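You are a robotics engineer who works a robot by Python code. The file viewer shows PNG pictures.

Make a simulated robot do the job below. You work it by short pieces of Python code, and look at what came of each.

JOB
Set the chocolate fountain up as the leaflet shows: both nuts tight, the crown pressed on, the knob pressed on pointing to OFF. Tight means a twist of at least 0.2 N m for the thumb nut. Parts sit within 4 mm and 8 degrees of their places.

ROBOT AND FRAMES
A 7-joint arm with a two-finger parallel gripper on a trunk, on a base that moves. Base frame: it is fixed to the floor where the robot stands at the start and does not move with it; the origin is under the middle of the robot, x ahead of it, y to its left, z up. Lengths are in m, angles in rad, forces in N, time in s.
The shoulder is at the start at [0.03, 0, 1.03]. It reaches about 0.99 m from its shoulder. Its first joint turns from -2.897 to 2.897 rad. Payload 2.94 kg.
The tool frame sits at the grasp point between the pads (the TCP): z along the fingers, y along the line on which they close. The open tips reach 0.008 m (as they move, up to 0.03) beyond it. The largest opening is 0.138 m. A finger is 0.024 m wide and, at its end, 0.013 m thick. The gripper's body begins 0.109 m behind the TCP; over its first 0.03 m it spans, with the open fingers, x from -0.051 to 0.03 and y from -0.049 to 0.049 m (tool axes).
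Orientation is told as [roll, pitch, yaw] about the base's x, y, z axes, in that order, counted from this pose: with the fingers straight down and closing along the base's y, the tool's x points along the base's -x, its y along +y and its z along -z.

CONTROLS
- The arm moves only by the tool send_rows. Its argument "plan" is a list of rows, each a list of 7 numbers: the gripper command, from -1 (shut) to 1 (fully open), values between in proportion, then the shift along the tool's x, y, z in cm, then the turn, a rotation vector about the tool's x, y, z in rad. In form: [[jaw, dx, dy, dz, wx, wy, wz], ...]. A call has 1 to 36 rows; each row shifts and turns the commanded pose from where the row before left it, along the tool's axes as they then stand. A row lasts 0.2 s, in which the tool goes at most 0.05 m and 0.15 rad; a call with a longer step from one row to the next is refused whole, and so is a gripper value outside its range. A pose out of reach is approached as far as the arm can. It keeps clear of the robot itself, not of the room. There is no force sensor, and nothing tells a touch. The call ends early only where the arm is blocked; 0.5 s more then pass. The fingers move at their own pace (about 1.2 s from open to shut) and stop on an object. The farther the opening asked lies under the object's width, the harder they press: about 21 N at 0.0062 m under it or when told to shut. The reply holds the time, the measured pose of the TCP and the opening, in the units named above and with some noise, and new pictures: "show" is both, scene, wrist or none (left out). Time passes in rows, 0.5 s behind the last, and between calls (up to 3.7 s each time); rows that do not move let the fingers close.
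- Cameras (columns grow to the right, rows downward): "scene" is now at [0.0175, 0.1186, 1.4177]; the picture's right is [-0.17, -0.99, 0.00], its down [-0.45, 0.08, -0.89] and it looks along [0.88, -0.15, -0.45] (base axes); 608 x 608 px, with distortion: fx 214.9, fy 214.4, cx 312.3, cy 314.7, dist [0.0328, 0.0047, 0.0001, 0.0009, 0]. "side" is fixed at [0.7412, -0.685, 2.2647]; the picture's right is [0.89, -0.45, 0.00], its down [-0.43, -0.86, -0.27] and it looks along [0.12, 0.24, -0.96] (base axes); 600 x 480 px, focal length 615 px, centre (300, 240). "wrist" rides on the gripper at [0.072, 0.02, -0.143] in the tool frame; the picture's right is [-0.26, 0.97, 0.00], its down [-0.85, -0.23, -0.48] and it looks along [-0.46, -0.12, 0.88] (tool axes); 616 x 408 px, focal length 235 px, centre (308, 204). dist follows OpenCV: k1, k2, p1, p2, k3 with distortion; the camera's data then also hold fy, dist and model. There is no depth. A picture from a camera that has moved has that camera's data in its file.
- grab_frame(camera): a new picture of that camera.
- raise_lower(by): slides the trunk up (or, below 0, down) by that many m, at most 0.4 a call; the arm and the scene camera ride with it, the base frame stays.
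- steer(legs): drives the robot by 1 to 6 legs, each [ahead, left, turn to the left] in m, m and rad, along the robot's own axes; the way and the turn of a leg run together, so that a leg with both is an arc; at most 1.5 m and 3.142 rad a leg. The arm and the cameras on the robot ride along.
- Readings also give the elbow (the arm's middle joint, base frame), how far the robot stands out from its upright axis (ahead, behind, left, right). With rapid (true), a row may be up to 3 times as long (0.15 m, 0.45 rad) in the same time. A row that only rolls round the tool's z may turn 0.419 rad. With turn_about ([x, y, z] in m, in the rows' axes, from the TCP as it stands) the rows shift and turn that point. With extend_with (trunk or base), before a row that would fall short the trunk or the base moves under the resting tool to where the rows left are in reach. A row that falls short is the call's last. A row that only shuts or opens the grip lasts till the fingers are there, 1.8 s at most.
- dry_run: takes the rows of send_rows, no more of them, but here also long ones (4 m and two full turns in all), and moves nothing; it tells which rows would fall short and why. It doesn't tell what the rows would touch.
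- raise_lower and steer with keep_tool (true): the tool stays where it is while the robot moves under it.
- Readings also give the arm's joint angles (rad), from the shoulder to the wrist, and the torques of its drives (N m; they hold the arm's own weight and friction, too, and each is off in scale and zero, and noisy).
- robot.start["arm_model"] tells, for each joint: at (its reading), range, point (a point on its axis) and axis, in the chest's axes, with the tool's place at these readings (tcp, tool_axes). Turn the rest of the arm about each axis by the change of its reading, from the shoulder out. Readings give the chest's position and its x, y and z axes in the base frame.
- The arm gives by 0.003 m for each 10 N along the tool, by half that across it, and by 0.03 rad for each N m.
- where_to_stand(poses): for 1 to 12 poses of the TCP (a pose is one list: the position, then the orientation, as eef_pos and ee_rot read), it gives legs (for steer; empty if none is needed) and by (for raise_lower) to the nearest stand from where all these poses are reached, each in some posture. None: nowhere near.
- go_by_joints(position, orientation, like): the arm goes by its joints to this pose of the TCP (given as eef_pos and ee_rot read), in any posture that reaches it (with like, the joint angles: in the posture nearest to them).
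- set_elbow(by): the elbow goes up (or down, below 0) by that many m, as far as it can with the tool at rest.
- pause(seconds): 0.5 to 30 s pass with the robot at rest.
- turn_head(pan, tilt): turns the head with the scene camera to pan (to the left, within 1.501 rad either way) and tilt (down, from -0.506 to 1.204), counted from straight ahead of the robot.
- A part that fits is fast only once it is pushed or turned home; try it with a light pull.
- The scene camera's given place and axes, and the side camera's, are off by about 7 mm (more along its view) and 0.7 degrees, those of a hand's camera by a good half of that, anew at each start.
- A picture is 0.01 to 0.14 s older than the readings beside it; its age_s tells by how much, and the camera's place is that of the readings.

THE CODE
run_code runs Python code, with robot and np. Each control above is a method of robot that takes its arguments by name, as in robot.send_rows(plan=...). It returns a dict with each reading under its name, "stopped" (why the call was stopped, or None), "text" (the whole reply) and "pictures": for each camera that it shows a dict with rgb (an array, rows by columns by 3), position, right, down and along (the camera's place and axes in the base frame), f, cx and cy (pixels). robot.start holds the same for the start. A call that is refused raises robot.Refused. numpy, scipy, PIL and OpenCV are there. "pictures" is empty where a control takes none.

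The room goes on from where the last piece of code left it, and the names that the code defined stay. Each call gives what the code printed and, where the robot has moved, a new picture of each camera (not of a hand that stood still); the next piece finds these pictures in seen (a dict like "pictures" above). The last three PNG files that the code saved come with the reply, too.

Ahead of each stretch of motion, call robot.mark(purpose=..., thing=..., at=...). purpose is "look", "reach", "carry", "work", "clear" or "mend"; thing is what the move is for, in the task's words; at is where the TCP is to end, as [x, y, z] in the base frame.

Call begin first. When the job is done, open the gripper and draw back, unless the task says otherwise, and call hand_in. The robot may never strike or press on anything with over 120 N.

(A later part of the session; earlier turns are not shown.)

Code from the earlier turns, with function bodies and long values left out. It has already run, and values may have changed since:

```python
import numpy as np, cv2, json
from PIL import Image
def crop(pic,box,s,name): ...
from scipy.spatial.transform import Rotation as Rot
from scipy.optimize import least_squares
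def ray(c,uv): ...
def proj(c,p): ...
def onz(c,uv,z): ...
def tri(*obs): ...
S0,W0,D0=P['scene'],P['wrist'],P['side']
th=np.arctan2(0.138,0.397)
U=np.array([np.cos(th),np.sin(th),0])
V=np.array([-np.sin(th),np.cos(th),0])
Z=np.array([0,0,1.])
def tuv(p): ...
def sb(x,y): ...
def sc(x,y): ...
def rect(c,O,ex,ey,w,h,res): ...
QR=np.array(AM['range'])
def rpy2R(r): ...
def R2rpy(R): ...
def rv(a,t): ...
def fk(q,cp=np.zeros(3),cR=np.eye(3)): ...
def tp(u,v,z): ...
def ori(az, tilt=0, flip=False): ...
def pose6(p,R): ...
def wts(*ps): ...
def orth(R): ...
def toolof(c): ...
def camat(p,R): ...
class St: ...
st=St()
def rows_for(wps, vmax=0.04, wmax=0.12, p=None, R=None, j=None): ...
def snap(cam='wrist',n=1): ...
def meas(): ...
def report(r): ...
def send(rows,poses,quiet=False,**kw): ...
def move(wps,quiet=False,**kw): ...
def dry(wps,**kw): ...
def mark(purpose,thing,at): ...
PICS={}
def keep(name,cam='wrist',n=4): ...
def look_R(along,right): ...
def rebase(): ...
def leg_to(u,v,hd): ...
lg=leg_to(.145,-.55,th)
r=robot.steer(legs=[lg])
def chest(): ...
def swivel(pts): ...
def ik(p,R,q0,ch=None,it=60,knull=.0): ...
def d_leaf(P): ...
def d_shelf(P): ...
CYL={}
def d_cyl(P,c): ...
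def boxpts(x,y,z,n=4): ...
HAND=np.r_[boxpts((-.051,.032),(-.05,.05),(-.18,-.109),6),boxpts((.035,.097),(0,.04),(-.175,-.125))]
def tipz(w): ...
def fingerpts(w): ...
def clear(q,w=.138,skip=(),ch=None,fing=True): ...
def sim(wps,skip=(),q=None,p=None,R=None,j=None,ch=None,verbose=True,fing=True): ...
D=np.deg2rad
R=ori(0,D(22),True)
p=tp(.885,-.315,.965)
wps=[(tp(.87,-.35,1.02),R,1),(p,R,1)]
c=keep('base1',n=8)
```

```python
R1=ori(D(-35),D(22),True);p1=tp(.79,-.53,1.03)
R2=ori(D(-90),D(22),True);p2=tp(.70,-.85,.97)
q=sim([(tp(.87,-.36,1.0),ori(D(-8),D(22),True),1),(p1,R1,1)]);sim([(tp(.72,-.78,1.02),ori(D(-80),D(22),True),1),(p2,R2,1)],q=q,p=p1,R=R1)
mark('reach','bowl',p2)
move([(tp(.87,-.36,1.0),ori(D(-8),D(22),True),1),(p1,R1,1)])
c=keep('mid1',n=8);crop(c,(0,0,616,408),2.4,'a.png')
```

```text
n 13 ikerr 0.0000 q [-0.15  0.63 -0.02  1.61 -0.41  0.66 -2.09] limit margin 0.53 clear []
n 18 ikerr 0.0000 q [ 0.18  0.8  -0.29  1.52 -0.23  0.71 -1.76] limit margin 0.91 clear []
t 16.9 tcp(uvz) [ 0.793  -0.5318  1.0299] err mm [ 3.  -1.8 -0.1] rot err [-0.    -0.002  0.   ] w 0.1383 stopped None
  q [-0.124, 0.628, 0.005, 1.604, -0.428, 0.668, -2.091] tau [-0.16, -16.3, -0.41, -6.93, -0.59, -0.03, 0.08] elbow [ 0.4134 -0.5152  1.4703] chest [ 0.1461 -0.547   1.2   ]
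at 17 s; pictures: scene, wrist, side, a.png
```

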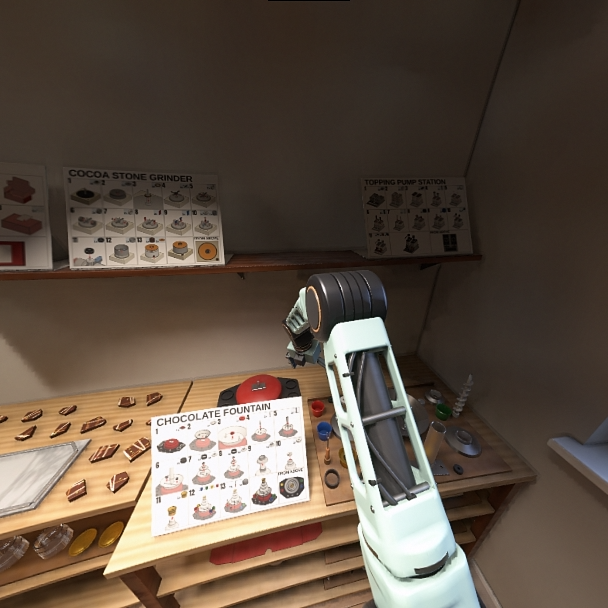

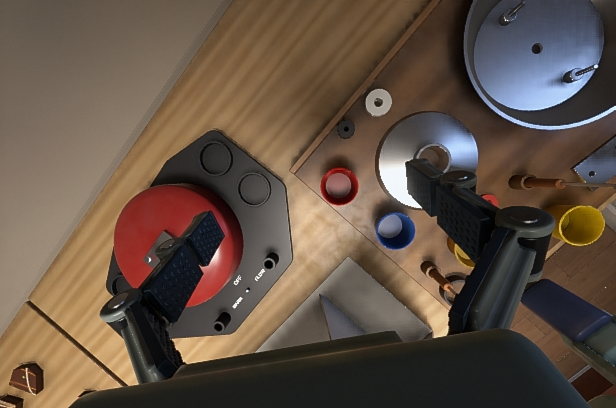

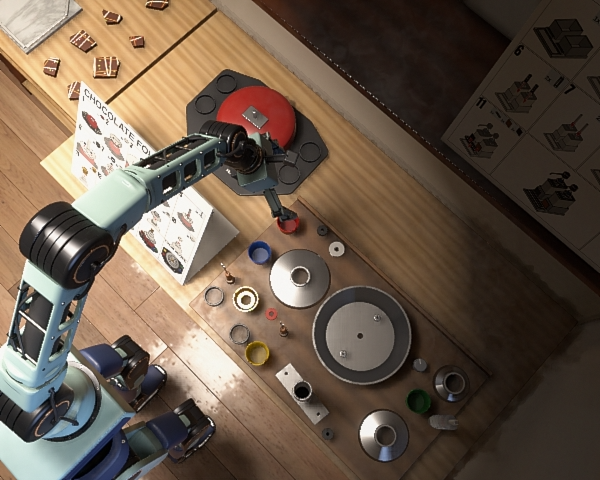

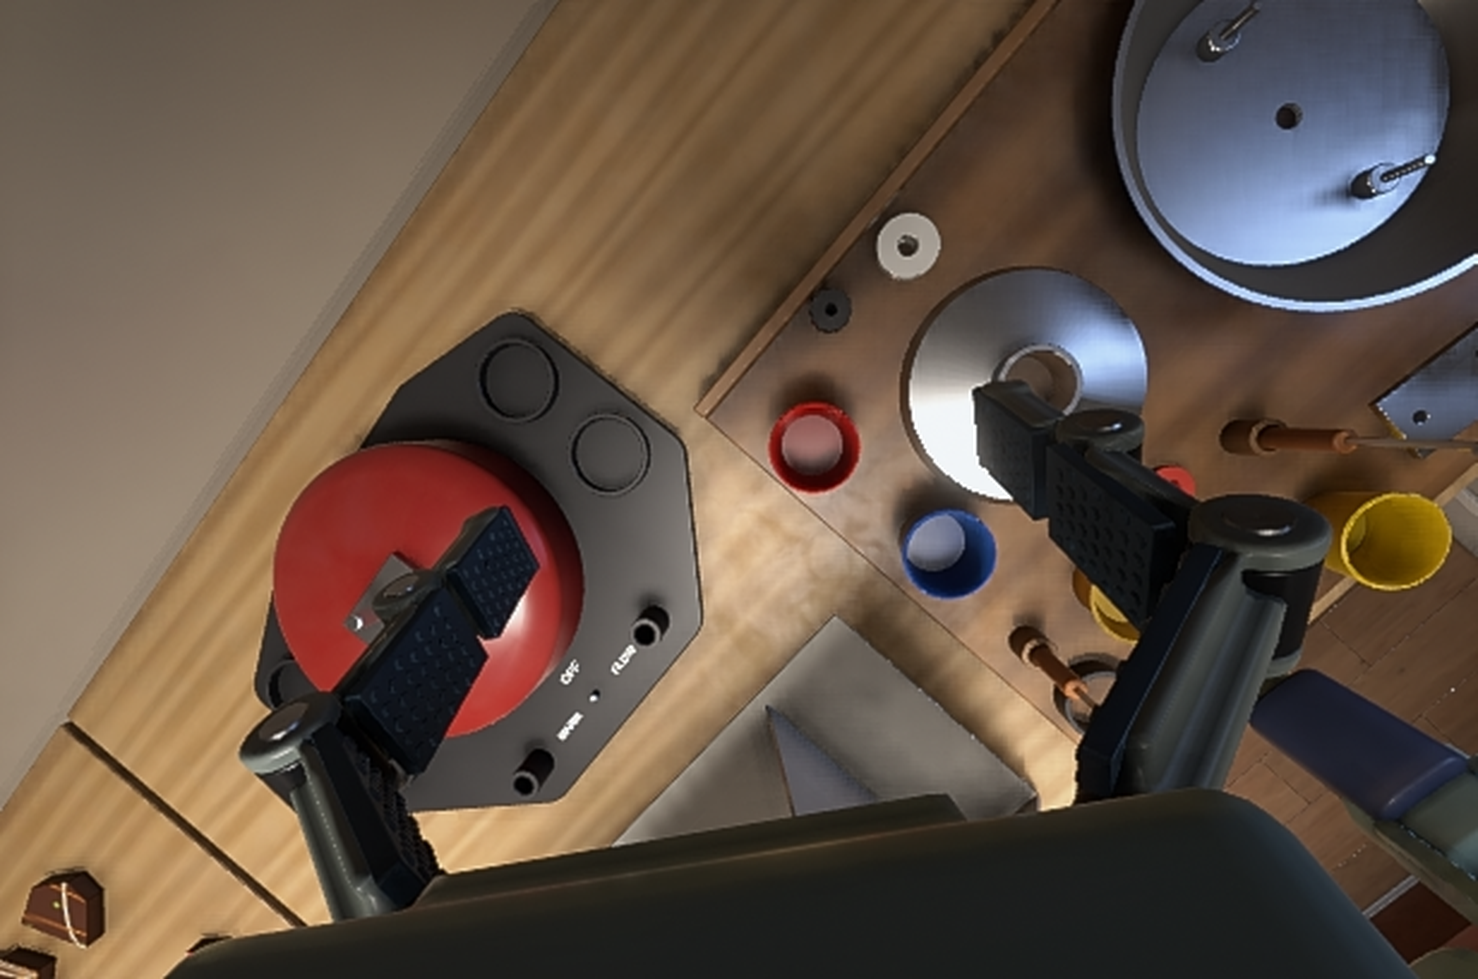

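```python
rebase()
move([(tp(.72,-.78,1.02),ori(D(-80),D(22),True),1),(p2,R2,1)])
c=keep('bowl1',n=8);crop(c,(0,0,616,408),2.4,'a.png')
```

```text
t 19.3 tcp(uvz) [ 0.6961 -0.8494  0.9721] err mm [-3.9  0.6  2.1] rot err [-0.001  0.    -0.002] w 0.1383 stopped None
  q [0.19, 0.789, -0.267, 1.539, -0.264, 0.71, -1.745] tau [0.05, -17.56, -2.59, -6.2, -0.47, 0.14, 0.06] elbow [ 0.4477 -0.6086  1.4306] chest [ 0.1461 -0.5468  1.2002]
at 19 s; pictures: scene, wrist, side, a.png
```

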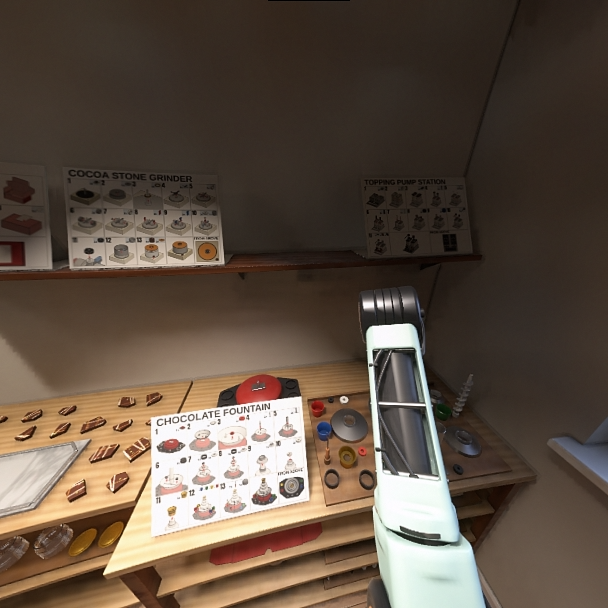

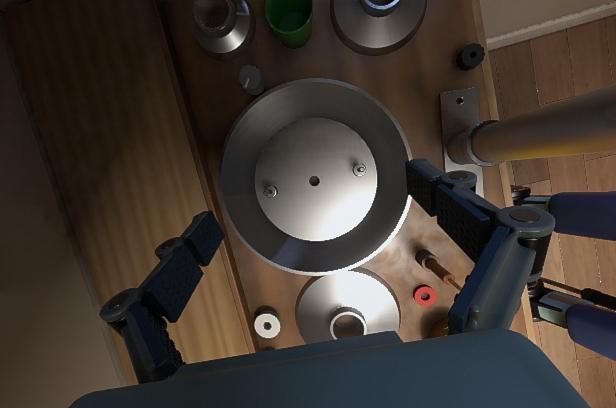

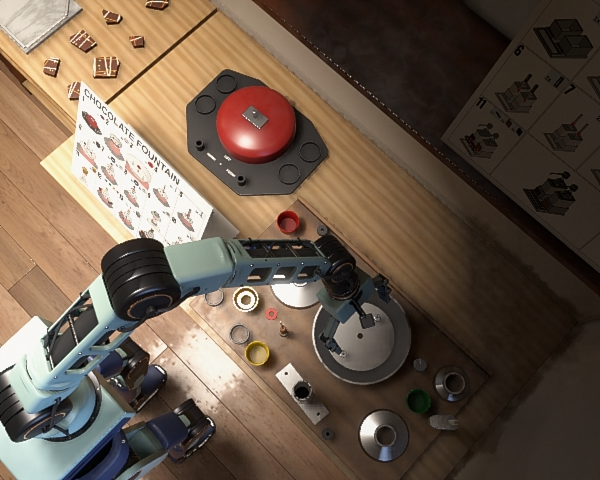

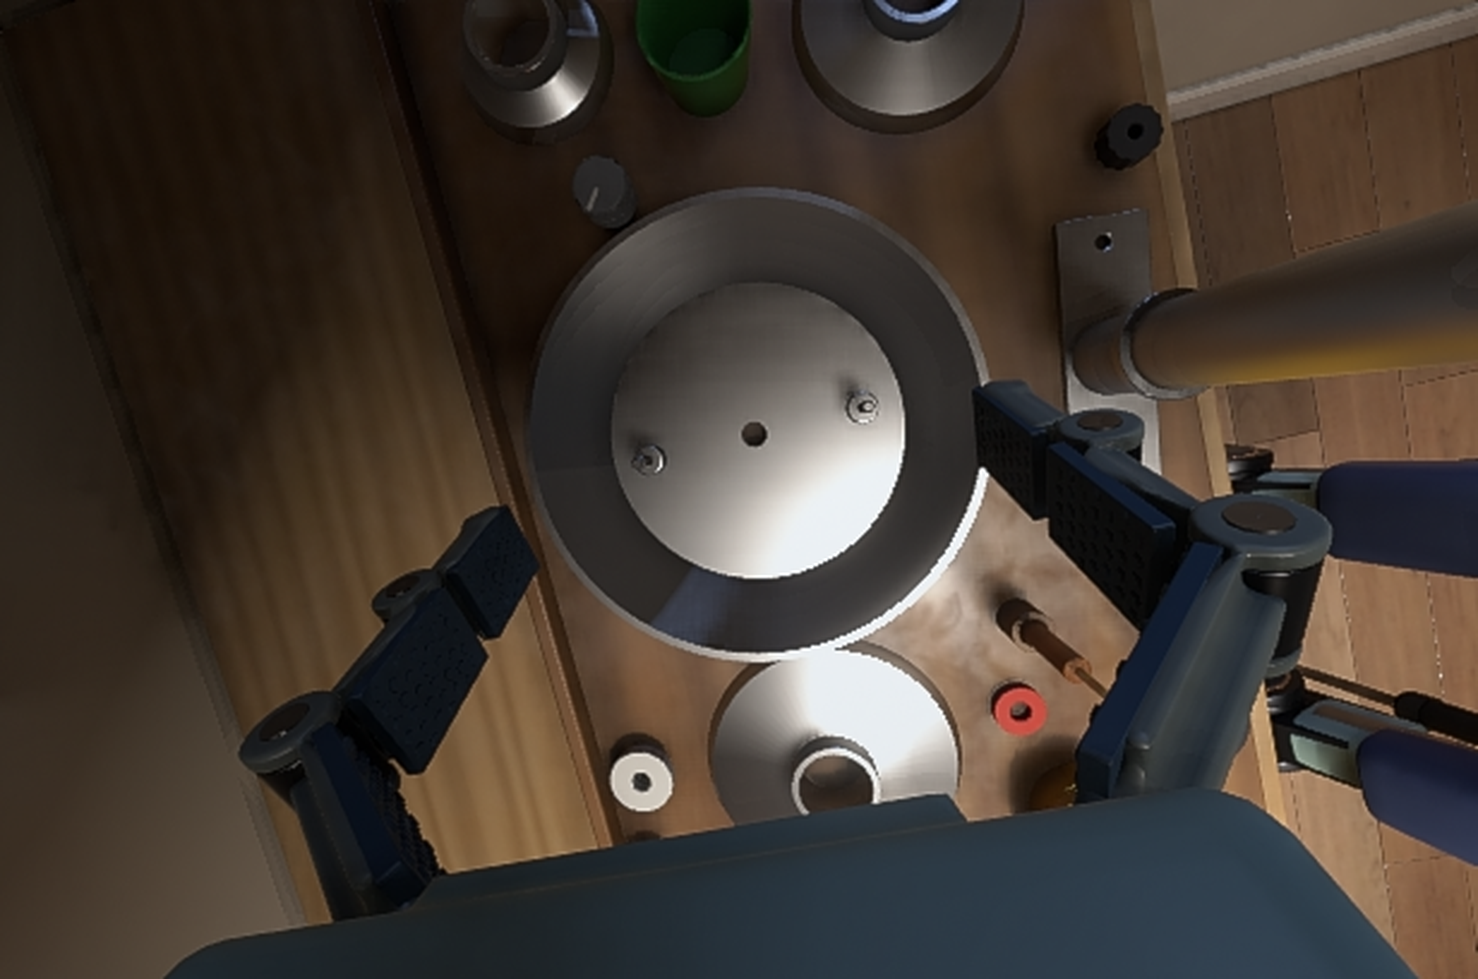

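```python
PICS['W0']=dict(W0);PICS['D0']=dict(D0)
def gray(c): return cv2.cvtColor(np.asarray(c['rgb']).astype(np.uint8),cv2.COLOR_RGB2GRAY)
CAL=np.zeros(6);SCAL=np.zeros(6)
def cam(c,cal=None,scal=None):
    if isinstance(c,str): c=PICS[c]
    side=abs(c['f']-235)>1
    x=(SCAL if scal is None else scal) if side else (CAL if cal is None else cal)
    M=orth(np.c_[c['right'],c['down'],c['along']]);M2=M@Rot.from_rotvec(x[3:]).as_matrix()
    return dict(position=np.array(c['position'])+M@x[:3],right=M2[:,0],down=M2[:,1],along=M2[:,2],f=c['f'],cx=c['cx']-.5,cy=c['cy']-.5,rgb=c.get('rgb'))
# leaflet texture matches: rectify each view onto the leaflet plane and track corners
O_=tp(.637,-.06,1.072);ex_=-V;ey_=(tp(.492,-.06,.802)-O_);ey_/=np.linalg.norm(ey_)
res=.0006
RI={k:cv2.cvtColor(rect(cam(k),O_,ex_,ey_,.425,.305,res),cv2.COLOR_RGB2GRAY) for k in['leafB','W0','up1']}
def hp(g,s=1.5):
    g=g.astype(np.float32);return cv2.GaussianBlur(g,(0,0),s)-cv2.GaussianBlur(g,(0,0),8)
pts=cv2.goodFeaturesToTrack(RI['leafB'],250,.02,22,blockSize=11)[:,0].astype(int)
TR=[]
for x,y in pts:
    if min(x,y)<45 or x>RI['leafB'].shape[1]-46 or y>RI['leafB'].shape[0]-46: continue
    T=hp(RI['leafB'])[y-22:y+23,x-22:x+23];ob={'leafB':proj(cam('leafB'),O_+x*res*ex_+y*res*ey_)}
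    if RI['leafB'][y-22:y+23,x-22:x+23].mean()<120: continue
    for k in['W0','up1']:
        m=cv2.matchTemplate(hp(RI[k])[y-44:y+45,x-44:x+45],T,cv2.TM_CCOEFF_NORMED);_,mx,_,(a,b)=cv2.minMaxLoc(m)
        if mx>.88 and 0<a<44 and 0<b<44:
            da=.5*(m[b,a-1]-m[b,a+1])/(m[b,a-1]-2*m[b,a]+m[b,a+1]);db=.5*(m[b-1,a]-m[b+1,a])/(m[b-1,a]-2*m[b,a]+m[b+1,a])
            ob[k]=proj(cam(k),O_+(x+a+da-22)*res*ex_+(y+b+db-22)*res*ey_)
    if len(ob)>1: TR.append(ob)
print(len(TR),sum(len(o)==3 for o in TR))
b1=lambda x,y:(100+x/3.4-.5,20+y/3.4-.5);f24=lambda x,y:(x/2.4-.5,y/2.4-.5)
MAN={'shaft':dict(base1=b1(690,531),mid1=f24(356,623),D0=sc(816,249)),
'bossBR':dict(base1=b1(777,447),mid1=f24(398,551),D0=sc(875,277)),
'holdL':dict(base1=b1(632,928),mid1=f24(526,783),D0=sc(596,374)),
'holdR':dict(base1=b1(1009,834),mid1=f24(647,631),D0=sc(765,515)),
'kshaft':dict(base1=b1(813,861),mid1=f24(593,697),D0=sc(682,456)),
'cBR':dict(base1=b1(1081,297),mid1=f24(518,380),D0=sc(1040,407)),
'hole':dict(mid1=f24(1288,116),bowl1=f24(754,434),D0=sb(665,545)),
'white':dict(mid1=f24(907,245),bowl1=f24(641,781),D0=sb(584,241)),
'nut1':dict(mid1=f24(830,310),D0=sb(534,176)),
'studN':dict(mid1=f24(1430,158),bowl1=f24(868,406)),
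'studF':dict(mid1=f24(1257,7),bowl1=f24(637,461)),
'fhole':dict(mid1=f24(1421,417),D0=sb(407,677)),
'seal':dict(bowl1=f24(1020,711),D0=sb(354,468)),'nut2':dict(bowl1=f24(1135,131),D0=sb(552,888)),'fhole2':dict(bowl1=f24(1103,241),D0=sb(519,819))}
for k,o in MAN.items():
    p,e=tri(*[(cam(a),b) for a,b in o.items()]);print(k,tuv(p),e)
crop(PICS['d1'],(220,0,540,190),4.5,'a.png')
```

```text
100 54
shaft [ 0.9027 -0.3123  0.9039] [[4.2, -0.7], [2.2, -2.4], [-2.1, -2.2]]
bossBR [ 0.923  -0.3398  0.8706] [[2.3, -1.6], [1.5, -2.3], [-2.3, -1.3]]
holdL [ 0.7654 -0.2487  0.8419] [[4.0, -1.4], [1.1, -1.0], [-1.9, -2.3]]
holdR [ 0.7723 -0.3905  0.8353] [[2.4, -2.5], [1.9, -1.6], [-2.5, -1.7]]
kshaft [ 0.7686 -0.3184  0.8196] [[2.7, -1.6], [2.0, -1.4], [-2.1, -2.2]]
cBR [ 0.9529 -0.4567  0.8092] [[0.0, -0.9], [2.6, -2.3], [-1.7, -1.5]]
hole [ 0.6968 -0.8657  0.8177] [[-0.6, -1.3], [0.9, -4.6], [-1.7, -2.1]]
white [ 0.8106 -0.6821  0.827 ] [[2.1, -3.0], [0.7, -3.8], [-2.2, -2.7]]
nut1 [ 0.8247 -0.6266  0.7945] [[-0.6, -1.5], [-0.9, 0.4]]
studN [ 0.6399 -0.86    0.8568] [[-0.4, -0.6], [0.8, 0.1]]
studF [ 0.7553 -0.8607  0.8555] [[-0.2, -1.6], [1.4, 0.2]]
fhole [ 0.5118 -0.8052  0.809 ] [[0.3, -2.7], [-1.7, -0.1]]
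seal [ 0.5907 -0.6851  0.8318] [[2.4, -2.9], [0.3, -2.1]]
nut2 [ 0.4826 -0.964   0.8166] [[-2.0, -3.3], [-1.9, -0.8]]
fhole2 [ 0.4995 -0.9189  0.8057] [[-1.6, -3.7], [-1.9, -1.2]]
at 19 s; pictures: a.png
```

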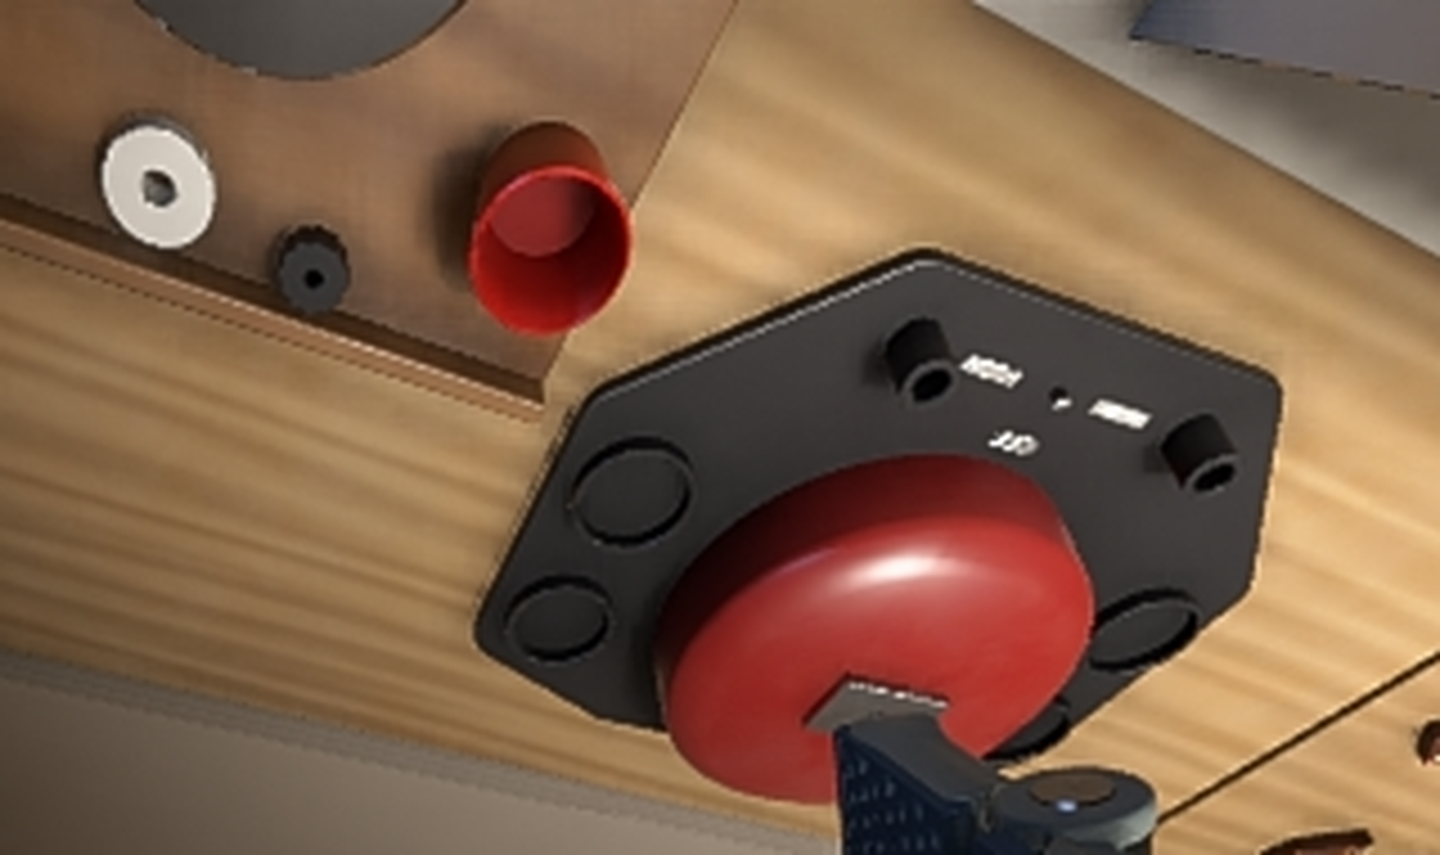

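```python
d1=lambda x,y:(220+x/4.5-.5,y/4.5-.5)
MAN['white']['d1']=d1(159,188);MAN['nut1']['d1']=d1(313,279);MAN['holdR']['d1']=d1(931,383);MAN['holdL']['d1']=d1(1213,476);MAN['kshaft']['d1']=d1(1062,403);MAN['cBR']['d1']=d1(558,622)
MAN['bossFR']=dict(base1=b1(808,557),d1=d1(848,682),D0=sc(843,316));MAN['bossFL']=dict(base1=b1(629,612),d1=d1(948,704),D0=sc(766,260));MAN['bossBR']['d1']=d1(804,723)
MAN['cFR']=dict(d1=d1(631,495),mid1=f24(610,453),D0=sc(957,496))
MAN['red']=dict(d1=d1(551,250),mid1=f24(814,447),D0=sb(413,147))
MAN['cBL']=dict(base1=b1(335,540),D0=sc(705,135))
def tri_fast(obs):
    A=np.zeros((3,3));b=np.zeros(3)
    for c,uv in obs:
        o,d=ray(c,uv);M=(np.eye(3)-np.outer(d,d))*(c['f']/235*(.3 if c['f']>300 else 1))**2;A+=M;b+=M@o
    return np.linalg.solve(A,b)
def ba_res(x,tracks):
    C={k:cam(k,x[:6],x[6:]) for k in {a for o in tracks for a in o}};r=[]
    for o in tracks:
        p=tri_fast([(C[k],uv) for k,uv in o.items()])
        for k,uv in o.items(): r+=list((proj(C[k],p)-np.array(uv))/(.3 if 'leafB' in o else .4))
    return np.r_[r,x[:3]/.004,x[3:6]/.007,x[6:9]/.01,x[9:]/.012]
trs=TR[::2]+list(MAN.values())
s=least_squares(ba_res,np.zeros(12),args=(trs,),loss='soft_l1',x_scale=.005)
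CAL,SCAL=s.x[:6],s.x[6:];print(CAL,SCAL,np.sqrt(np.diag(np.linalg.inv(s.jac.T@s.jac))),np.sqrt(np.mean(s.fun**2)))
PT={}
for k,o in MAN.items():
    p=tri_fast([(cam(a),b) for a,b in o.items()]);PT[k]=p;print(k,tuv(p),{a:np.round(proj(cam(a),p)-b,1).tolist() for a,b in o.items()})
```

```text
[-0.0039 -0.0018 -0.0015  0.0094  0.0072  0.0032] [ 0.0022 -0.0006 -0.0064  0.0052 -0.0042 -0.0024] [0.0004 0.0006 0.0003 0.0008 0.0008 0.0005 0.0077 0.0074 0.0029 0.0048 0.0051 0.0016] 0.9994422547324118
shaft [ 0.9082 -0.3069  0.8993] {'base1': [0.1, -0.7], 'mid1': [0.5, 0.8], 'D0': [0.4, -0.1]}
bossBR [ 0.9273 -0.3364  0.8706] {'base1': [-0.2, -0.4], 'mid1': [-1.1, 1.4], 'D0': [0.1, 0.8], 'd1': [-0.7, -0.2]}
holdL [ 0.7684 -0.2414  0.8351] {'base1': [0.5, -1.5], 'mid1': [-0.3, 2.2], 'D0': [-0.0, -0.0], 'd1': [-0.9, -0.2]}
holdR [ 0.7756 -0.3872  0.8353] {'base1': [0.3, -1.4], 'mid1': [0.0, 1.9], 'D0': [-0.3, 0.2], 'd1': [-1.0, 0.2]}
kshaft [ 0.7721 -0.314   0.8163] {'base1': [0.1, -1.2], 'mid1': [0.3, 1.6], 'D0': [0.2, -0.1], 'd1': [-0.6, 0.0]}
cBR [ 0.9557 -0.455   0.8147] {'base1': [-0.4, 0.5], 'mid1': [-0.1, 0.8], 'D0': [0.5, 0.4], 'd1': [-0.4, 0.4]}
hole [ 0.6989 -0.8651  0.8265] {'mid1': [0.0, 0.2], 'bowl1': [0.2, 0.0], 'D0': [0.3, -0.1]}
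white [ 0.8135 -0.6819  0.8246] {'mid1': [0.1, 0.6], 'bowl1': [0.6, -0.6], 'D0': [0.1, 0.2], 'd1': [-0.1, 1.5]}
nut1 [ 0.8241 -0.624   0.8233] {'mid1': [-0.0, 0.3], 'D0': [0.1, 0.1], 'd1': [-0.1, 0.1]}
studN [ 0.6411 -0.8648  0.8593] {'mid1': [-0.1, -0.2], 'bowl1': [0.2, 0.0]}
studF [ 0.7569 -0.8662  0.857 ] {'mid1': [-0.0, -0.4], 'bowl1': [0.3, 0.0]}
fhole [ 0.5166 -0.8016  0.8188] {'mid1': [0.0, -0.1], 'D0': [-0.1, -0.0]}
seal [ 0.5909 -0.6779  0.8183] {'bowl1': [0.2, -0.2], 'D0': [0.0, -0.3]}
nut2 [ 0.4871 -0.9611  0.8305] {'bowl1': [-0.1, -0.1], 'D0': [-0.1, -0.0]}
fhole2 [ 0.5033 -0.9171  0.8185] {'bowl1': [-0.0, -0.0], 'D0': [-0.0, -0.0]}
bossFR [ 0.8923 -0.3386  0.8748] {'base1': [0.6, -1.0], 'd1': [-0.4, 0.0], 'D0': [-1.3, -0.0]}
bossFL [ 0.8885 -0.279   0.8739] {'base1': [0.3, -0.4], 'd1': [0.4, -0.1], 'D0': [0.2, -0.0]}
cFR [ 0.8766 -0.4575  0.8097] {'d1': [-0.4, 0.0], 'mid1': [-0.1, 0.8], 'D0': [0.3, 0.1]}
red [ 0.7757 -0.5531  0.8452] {'d1': [-0.4, 0.0], 'mid1': [-0.0, 0.6], 'D0': [0.2, -0.1]}
cBL [ 0.9412 -0.1576  0.8153] {'base1': [0.3, 0.0], 'D0': [-0.1, -0.2]}
at 19 s; pictures: none, as the robot has not moved
```

```python
def cam2(k,x):
    c=cam(k,x[:6],x[6:12])
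    if abs(c['f']-235)<1:
        c['f']=235*(1+x[12]);c['cx']+=x[14]*235;c['cy']+=x[15]*235;c['dist']=np.array([x[13],0,0,0,0])
    return c
def ba_res2(x,tracks,use):
    x=x.copy();x[12:]*=use
    C={k:cam2(k,x) for k in {a for o in tracks for a in o}};r=[]
    for o in tracks:
        p=tri_fast([(C[k],uv) for k,uv in o.items()])
        for k,uv in o.items(): r+=list((proj(C[k],p)-np.array(uv))/(.3 if 'leafB' in o else .4))
    return np.r_[r,x[:3]/.004,x[3:6]/.007,x[6:9]/.01,x[9:12]/.012,x[12:]/.05]
for use in ([0,0,0,0],[1,0,0,0],[0,1,0,0],[1,1,1,1]):
    s=least_squares(ba_res2,np.r_[CAL,SCAL,0,0,0,0],args=(trs,np.array(use)),loss='soft_l1',x_scale=.005,max_nfev=25)
    print(use,s.cost,s.x)
for nm,tt in(('leaf',TR),('man',list(MAN.values()))):
    s=least_squares(ba_res,np.zeros(12),args=(tt,),loss='soft_l1',x_scale=.005);print(nm,s.x[:6],np.sqrt(np.diag(np.linalg.inv(s.jac.T@s.jac)))[:6],np.sqrt(np.mean(s.fun**2)))
```

```text
[0, 0, 0, 0] 116.98805915846988 [-0.0039 -0.0018 -0.0015  0.0094  0.0072  0.0032  0.0022 -0.0006 -0.0064  0.0052 -0.0042 -0.0024  0.      0.      0.      0.    ]
[1, 0, 0, 0] 92.64624704637383 [-0.0052 -0.0029  0.0042  0.0056  0.0108  0.0013  0.0015 -0.0028 -0.0066  0.0039 -0.0037 -0.0042 -0.0138  0.      0.      0.    ]
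[0, 1, 0, 0] 102.16458424706813 [-0.0045 -0.0035  0.0003  0.0055  0.0081  0.0026  0.0028 -0.0018 -0.0078  0.0045 -0.0043 -0.0036  0.0041 -0.0114  0.      0.    ]
[1, 1, 1, 1] 62.2025732956755 [-0.0054 -0.0033  0.006   0.0035  0.0007  0.001   0.001  -0.0029 -0.0068  0.0039 -0.0035 -0.0033 -0.0179 -0.002  -0.012   0.0011]
leaf [-0.0014 -0.0068 -0.0025  0.013  -0.0023  0.01  ] [0.0035 0.0028 0.0028 0.0006 0.0009 0.0006] 0.4874117514370234
man [ 0.0012 -0.0005 -0.0059  0.003  -0.0001 -0.0003] [0.0014 0.0016 0.0012 0.0032 0.0028 0.0011] 0.8346622982621745
at 19 s; pictures: none, as the robot has not moved
```

```python
for nm,tt in(('leaf',TR),('man',list(MAN.values()))):
  for use in ([1,0,0,0],[1,0,1,1],[1,1,1,1]):
    s=least_squares(ba_res2,np.r_[CAL,SCAL,0,0,0,0],args=(tt,np.array(use)),loss='soft_l1',x_scale=.005,max_nfev=25)
    sd=np.sqrt(np.diag(np.linalg.inv(s.jac.T@s.jac+1e-6*np.eye(16))))
    print(nm,use,round(s.cost,1),s.x[:6],s.x[12:],'sd',sd[12:])
p,R=meas();t,Rt,_,_=fk(np.array(st.last['joint angles']),*chest());print((t-p)*1e3,Rot.from_matrix(R.T@Rt).as_rotvec(),(np.array(st.last['eef_pos'])-p)*1e3)
c=PICS['bowl1'];crop(c,(90,190,250,390),6,'a.png');crop(c,(395,140,565,345),6,'b.png')
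```

```text
leaf [1, 0, 0, 0] 42.4 [ 0.     -0.0078 -0.0092  0.0184 -0.0111  0.0154] [0.0124 0.     0.     0.    ] sd [   0.0031 1000.     1000.     1000.    ]
leaf [1, 0, 1, 1] 27.1 [-0.0017 -0.0094 -0.0018  0.0142 -0.0091  0.0103] [-0.      0.1636 -0.0071 -0.0048] sd [   0.0052 1000.        0.0018    0.0031]
leaf [1, 1, 1, 1] 27.0 [-0.0017 -0.0093 -0.0017  0.0142 -0.0092  0.0103] [-0.0003  0.0005 -0.0072 -0.0046] sd [0.0053 0.0018 0.0019 0.0032]
man [1, 0, 0, 0] 23.6 [ 0.0017 -0.0007  0.0037  0.0031 -0.002  -0.0009] [-0.0241  0.      0.      0.    ] sd [   0.0069 1000.     1000.     1000.    ]
man [1, 0, 1, 1] 22.5 [ 0.0029  0.0012  0.0027 -0.0011  0.0005 -0.0009] [-0.0223  0.4898  0.0046  0.0085] sd [   0.0067 1000.        0.005     0.0063]
man [1, 1, 1, 1] 21.8 [ 0.0028  0.0014  0.0021 -0.0023 -0.0011 -0.0009] [-0.0192 -0.0052  0.0022  0.0102] sd [0.007  0.0044 0.0056 0.0066]
[-0.2901  1.6674 -0.5754] [ 0.0008  0.0009 -0.0022] [-0.9763  0.5062  0.8674]
at 19 s; pictures: a.png, b.png
```

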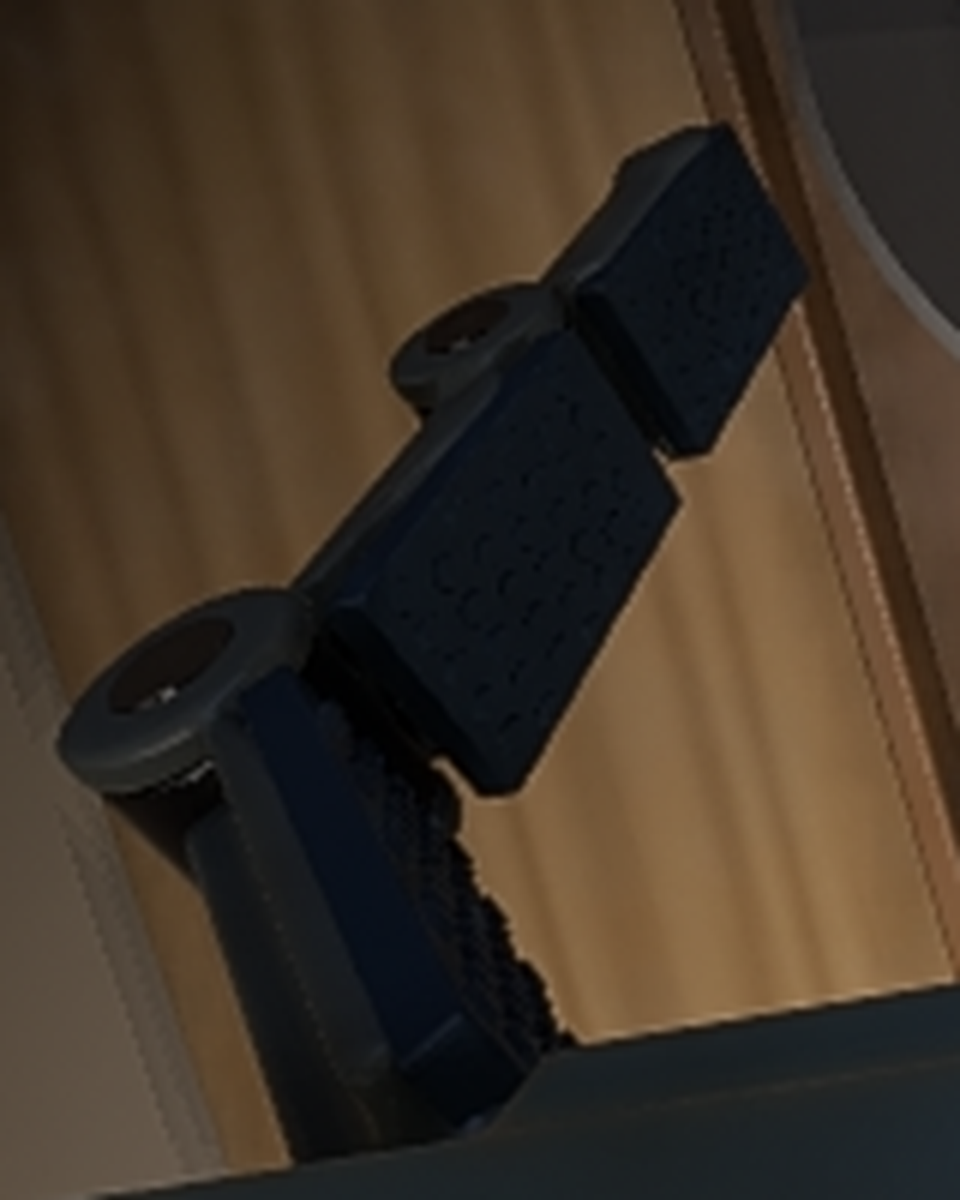

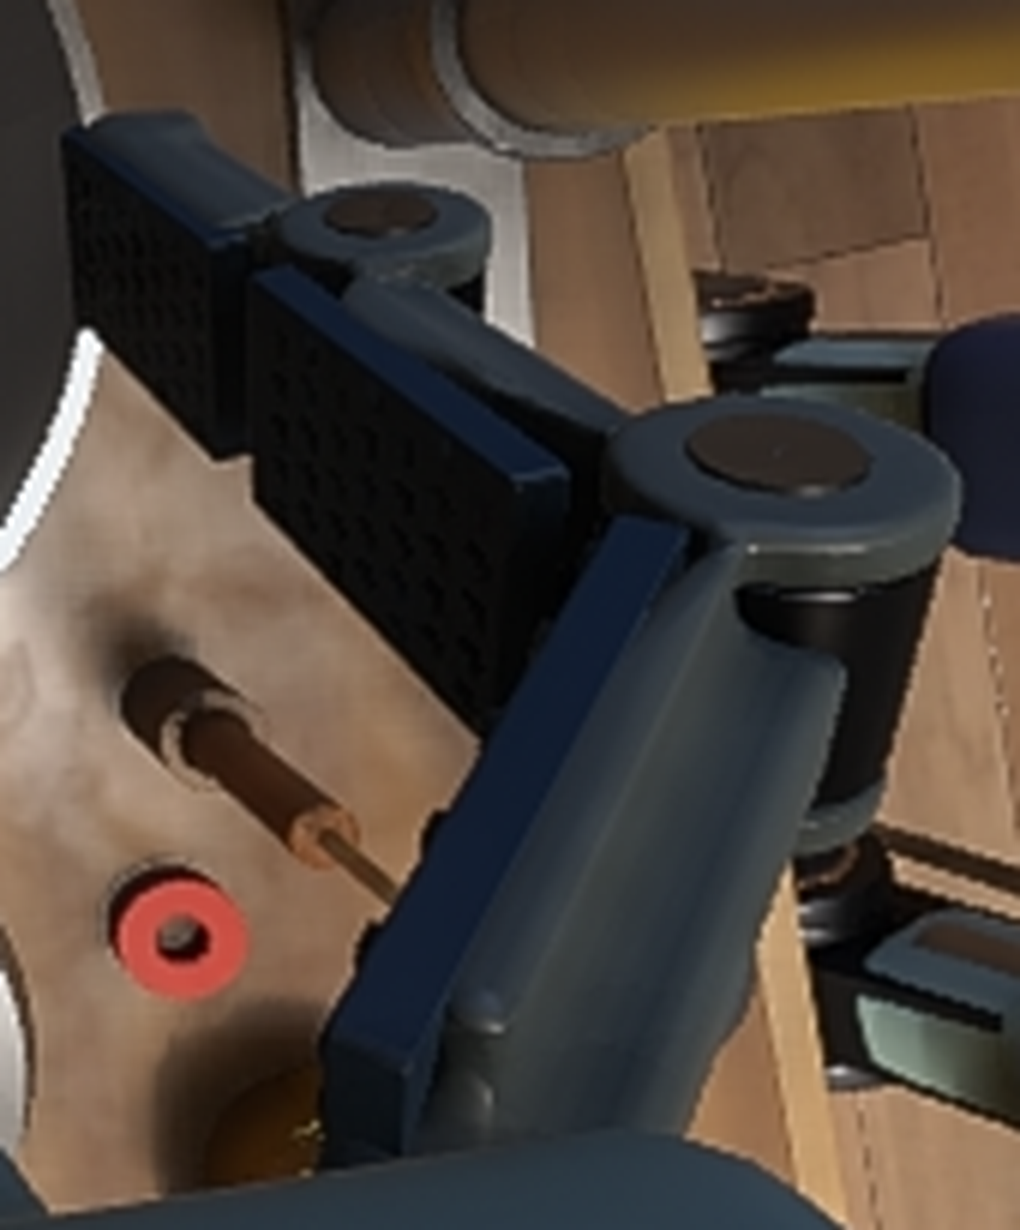

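```python
def camtool(cal=None,fs=0):
    c=cam(camat(np.zeros(3),np.eye(3)),cal);c['f']=235*(1+fs);return c
obs=np.array([(210.8,210.8),(225,235.8),(405.3,162.5),(407.5,194.2)])-.5
obs2=np.array([(90+600/6,190+290/6),(90+703/6,190+457/6),(395+208/6,140+250/6),(395+215/6,140+461/6),(90+565/6,190+333/6),(90+682/6,190+497/6),(90+366/6,190+600/6),(90+515/6,190+795/6)])-.5
for cal,fs in[(np.zeros(6),0),(CAL,0),(np.array([0.0012,-0.0005,-0.0059,0.003,-0.0001,-0.0003]),0),(np.array([0.0017,-0.0007,0.0037,0.0031,-0.002,-0.0009]),-.024)]:
    c=camtool(cal,fs);out=[]
    for uv,s_ in zip(np.r_[obs,obs2],[-1,-1,1,1,-1,-1,1,1,-1,-1,-1,-1]):
        o,d=ray(c,uv);out.append((o+d*(s_*.0692-o[1])/d[1])[[0,2]]*1e3)
    print(np.round(out,1).tolist())
```

```text
[[8.4, 2.8], [-15.1, 3.7], [7.1, 6.1], [-17.2, 6.5], [8.8, -30.5], [-13.6, -30.7], [8.5, -29.3], [-13.7, -29.6], [9.1, -37.6], [-13.6, -36.5], [9.3, -69.3], [-12.9, -70.2]]
[[13.8, 0.9], [-9.3, 2.0], [9.4, 10.3], [-15.6, 10.9], [14.2, -32.2], [-7.7, -32.3], [10.1, -25.4], [-12.9, -25.6], [14.5, -39.2], [-7.8, -37.9], [14.7, -70.5], [-6.9, -71.2]]
[[10.1, 1.5], [-13.9, 2.5], [13.1, -5.1], [-10.1, -4.6], [10.5, -32.6], [-12.4, -32.8], [14.3, -38.9], [-6.9, -39.2], [10.8, -39.9], [-12.5, -38.6], [10.9, -72.3], [-11.8, -73.1]]
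[[8.1, 5.6], [-15.7, 6.4], [9.8, 1.9], [-13.5, 2.1], [8.1, -27.8], [-14.6, -28.1], [10.6, -31.5], [-10.7, -32.0], [8.3, -34.9], [-14.7, -33.9], [8.1, -66.6], [-14.3, -67.6]]
at 19 s; pictures: none, as the robot has not moved
```

```python
FO=np.r_[obs,obs2];FS=np.array([-1,-1,1,1,-1,-1,1,1,-1,-1,-1,-1]);FX=np.array([1,-1]*6)
def fres(cal,fs,g):
    c=camtool(cal,fs);a,a2,z0,z1,z2,z3,hw=g
    zs=np.array([z0]*4+[z1]*4+[z2]*2+[z3]*2);aa=np.array([a]*4+[a2]*8)
    Pp=np.c_[FX*aa,FS*hw,zs]
    return np.r_[((proj(c,Pp)-FO)/.6).ravel(),(z0-.0075)/.0015,(hw-.0692)/.0004]
def ba3(x,tracks,views,pv,usef):
    cal,scal,fs,g=x[:6],x[6:12],x[12]*usef,x[13:20];dv=x[20:].reshape(-1,6)
    C={}
    for k in {a for o in tracks for a in o}:
        if k in views: C[k]=cam(k,cal+dv[views.index(k)]*pv);C[k]['f']=235*(1+fs)
        else: C[k]=cam(k,cal,scal)
    r=[]
    for o in tracks:
        p=tri_fast([(C[k],uv) for k,uv in o.items()])
        for k,uv in o.items(): r+=list((proj(C[k],p)-np.array(uv))/(.2 if 'leafB' in o else .35))
    return np.r_[r,cal[:3]/.004,cal[3:]/.007,scal[:3]/.01,scal[3:]/.012,x[12]/.02,fres(cal,fs,g),(dv/np.array([.001]*3+[.002]*3)).ravel()]
views=['W0','leafB','up1','d1','base1','mid1','bowl1']
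trs=TR[::3]+list(MAN.values())
for pv,usef in[(0,0),(0,1),(1,0),(1,1)]:
    x0=np.r_[np.zeros(6),SCAL,0,.012,.011,.007,-.03,-.037,-.07,.0692,np.zeros(6*len(views) if pv else 6*len(views))]
    if pv: s=least_squares(ba3,x0,args=(trs,views,pv,usef),loss='soft_l1',x_scale=.003,max_nfev=15);x=s.x
    else:
        s=least_squares(lambda y:ba3(np.r_[y,x0[20:]],trs,views,0,usef),x0[:20],loss='soft_l1',x_scale=.003,max_nfev=20);x=np.r_[s.x,x0[20:]]
    print(pv,usef,round(s.cost,1),x[:6],x[12],x[13:20]);
    if pv: print(x[20:].reshape(-1,6)*1e3)
```

```text
0 0 186.5 [-0.0015 -0.0008 -0.0014  0.0114  0.0048  0.0035] -6.204690158395498e-22 [ 0.0115  0.0112  0.0041 -0.0296 -0.0362 -0.069   0.0694]
0 1 170.2 [-0.0023 -0.0013  0.0025  0.0092  0.007   0.002 ] -0.009939223064409282 [ 0.0114  0.0111  0.0043 -0.0288 -0.0354 -0.0675  0.0688]
1 0 39.1 [-0.0006 -0.0025  0.0004  0.0071  0.0016  0.0006] -1.2828251221009655e-20 [ 0.0114  0.0113  0.0059 -0.0276 -0.0341 -0.067   0.0694]
[[ 0.4106 -0.0835 -0.2632 -1.24   -0.1013 -0.8134]
 [-0.5717  0.4767  0.3835  1.0727 -0.6913  3.6563]
 [ 0.0741 -0.7857 -0.3295 -0.0597  1.0277 -0.532 ]
 [-0.4115 -0.1165 -0.316   0.0577  0.7821 -1.333 ]
 [ 0.4561 -0.3281  1.1967  0.4443  0.3528 -0.241 ]
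 [-0.3141  0.7239 -2.5269 -1.5757 -0.651   0.6516]
 [-0.0852  0.3299  0.3429 -0.225  -0.2219  1.0498]]
1 1 36.9 [-0.0005 -0.0029  0.0028  0.0068  0.0012  0.0005] -0.009580647535221047 [ 0.0115  0.0112  0.0065 -0.0268 -0.0332 -0.0658  0.0692]
[[ 0.2136 -0.1246 -0.014  -0.2049  0.4543 -0.8179]
 [-0.5476  0.2891  0.2483  1.1275 -1.1851  2.9606]
 [ 0.2502 -0.2568 -0.2945 -0.5559  0.5996 -1.0382]
 [-0.5263  0.1637  0.0022 -0.6878  0.1701 -0.9   ]
 [ 0.3471 -0.1097  1.0976  0.2041  0.3571 -0.4108]
 [-0.1529  0.9049 -2.0883 -1.4747 -0.2183  0.6245]
 [-0.0443  0.1537  0.4833  0.023  -0.1464  0.9866]]
at 19 s; pictures: none, as the robot has not moved
```

```python
c=snap(n=8);b=PICS['bowl1']
print(c['position']-b['position'],c['along']-b['along'],c['age_s'],b['age_s'])
print(cv2.phaseCorrelate(gray(b)[20:300,200:400].astype(np.float32),gray(c)[20:300,200:400].astype(np.float32)))
print({k:PICS[k]['age_s'] for k in PICS})
for k in ['bowl1']: print(seen['wrist']['position'],seen['wrist']['age_s'],b['position'])
```

```text
[0. 0. 0.] [0. 0. 0.] 0.087 0.087
((0.0006800286647035136, 0.002304159828184993), 0.9989130387869146)
{'leafB': 0.089, 'up1': 0.097, 'up1s': 0.099, 'd1': 0.108, 'd1s': 0.11, 'd1d': 0.116, 'base1': 0.086, 'mid1': 0.086, 'bowl1': 0.087, 'W0': 0.089, 'D0': 0.098}
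[ 0.9218 -0.5924  1.1319] 0.087 [ 0.9218 -0.5924  1.1319]
at 19 s; pictures: none, as the robot has not moved
```

```python
r=robot.pause(seconds=.5);st.last=r
c=keep('bowl1b',n=8)
print(c['position']-b['position'],c['along']-b['along'],c['age_s'])
print(cv2.phaseCorrelate(gray(b)[20:300,230:390].astype(np.float32),gray(c)[20:300,230:390].astype(np.float32)))
print(proj(cam('bowl1b'),PT['hole'])-proj(cam('bowl1'),PT['hole']))
report(r)
```

```text
[-0.0019  0.0002 -0.0007] [0.0038 0.0017 0.0005] 0.097
((0.7375677090764157, -0.8542844297479348), 0.958515492743916)
[-0.5173 -0.5885]
t 19.8 tcp(uvz) [ 0.695  -0.8486  0.9715] err mm [-5.   1.4  1.5] rot err [ 0.003  0.    -0.001] w 0.1383 stopped None
  q [0.19, 0.785, -0.269, 1.545, -0.264, 0.703, -1.744] tau [-0.45, -17.46, -2.44, -6.07, -0.53, 0.16, 0.02] elbow [ 0.4494 -0.6071  1.4297] chest [ 0.1461 -0.5469  1.2001]
at 20 s; pictures: scene, wrist, side
```

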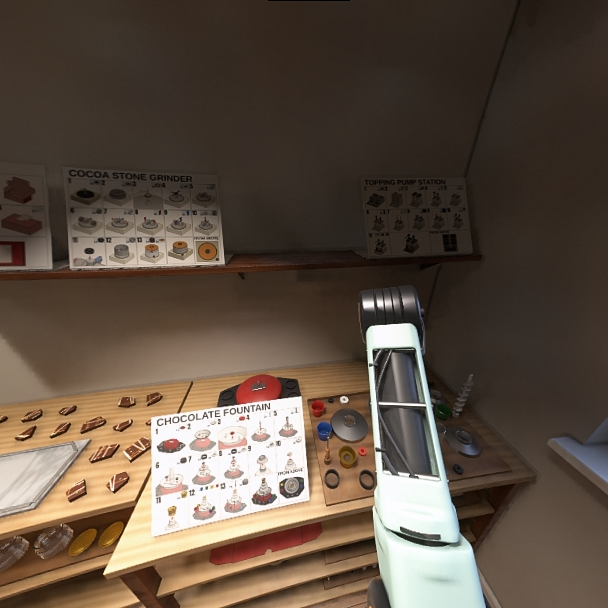

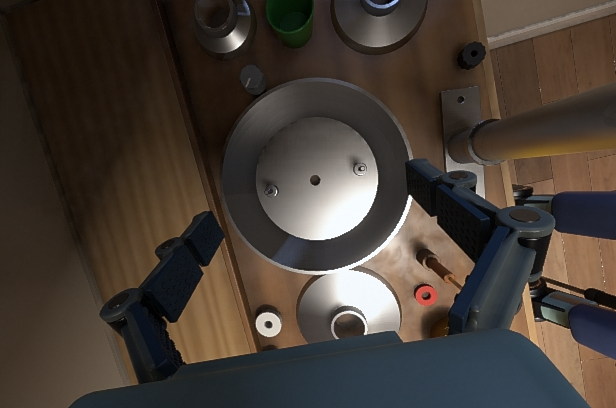

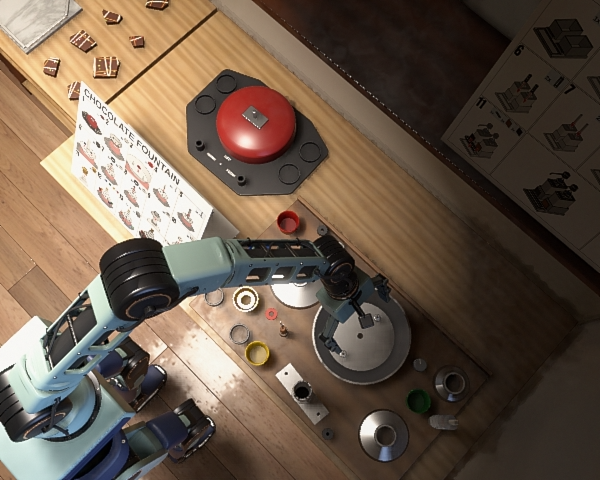

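```python
CAL=np.array([-0.0006,-0.0025,0.0004,0.0071,0.0016,0.0006]);SCAL=x[6:12].copy()
ct=camtool()
for nm,uv in[('Rbig',(395+783/6,140+450/6)),('Rsmall',(395+380/6,140+215/6)),('Lbig',(90+172/6,190+668/6)),('Lsmall',(90+467/6,190+325/6))]:
    o,d=ray(ct,np.array(uv)-.5)
    print(nm,[np.round((o+d*(xx-o[0])/d[0])*1e3,1).tolist() for xx in(.012,.014,.016)])
def gam(c,g=.7):
    rgb=c['rgb'] if isinstance(c,dict) else c
    return (255*(np.asarray(rgb)/255.)**g).astype(np.uint8)
def circ(c,r,n=72):
    a=np.linspace(0,2*np.pi,n,endpoint=False);return np.array(c)+r*np.c_[np.cos(a),np.sin(a),0*a]
def view(c,box,s,name=None,curves=(),g=.75,dots=True):
    c=cam(c) if (isinstance(c,str) or c['cx']%1==0) else c
    x0,y0,x1,y1=[int(v) for v in box]
    im=np.array(Image.fromarray(gam(c,g)).crop((x0,y0,x1,y1)).resize((int((x1-x0)*s),int((y1-y0)*s)),Image.LANCZOS))
    cols=[(0,255,0),(255,0,255),(0,255,255),(255,255,0),(255,128,0)]
    for i,P_ in enumerate(curves):
        for uv in np.atleast_2d(proj(c,P_)):
            q=(uv+.5-[x0,y0])*s-.5
            if np.all(np.abs(q)<1e4): cv2.circle(im,(int(q[0]*16),int(q[1]*16)),18 if len(np.atleast_2d(P_))>4 else 40,cols[i%5],-1,cv2.LINE_AA,4)
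    if name: Image.fromarray(im).save(name)
    return im
def around(c,p,h,s,name=None,curves=(),g=.75):
    cc=cam(c) if (isinstance(c,str) or c['cx']%1==0) else c
    uv=np.round(proj(cc,p)).astype(int);box=(uv[0]-h,uv[1]-h,uv[0]+h,uv[1]+h);print('box',box[:2],'s',s)
    return view(cc,box,s,name,curves,g)
def hcat(ims,name):
    H=max(i.shape[0] for i in ims);Image.fromarray(np.hstack([np.pad(i,((0,H-i.shape[0]),(0,6),(0,0))) for i in ims])).save(name)
hcat([view('mid1',(550,50,610,100),12),view('bowl1b',(340,150,380,190),15)],'a.png')
view('base1',(265,140,350,210),12,'b.png')
```

```text
Rbig [[12.0, 84.3, -69.4], [14.0, 82.2, -71.7], [16.0, 80.1, -74.1]]
Rsmall [[12.0, 82.8, -29.7], [14.0, 80.7, -33.4], [16.0, 78.7, -37.0]]
Lbig [[12.0, -82.9, -70.2], [14.0, -79.6, -72.5], [16.0, -76.3, -74.8]]
Lsmall [[12.0, -82.5, -29.7], [14.0, -79.2, -33.3], [16.0, -75.8, -36.9]]
at 20 s; pictures: a.png, b.png
```

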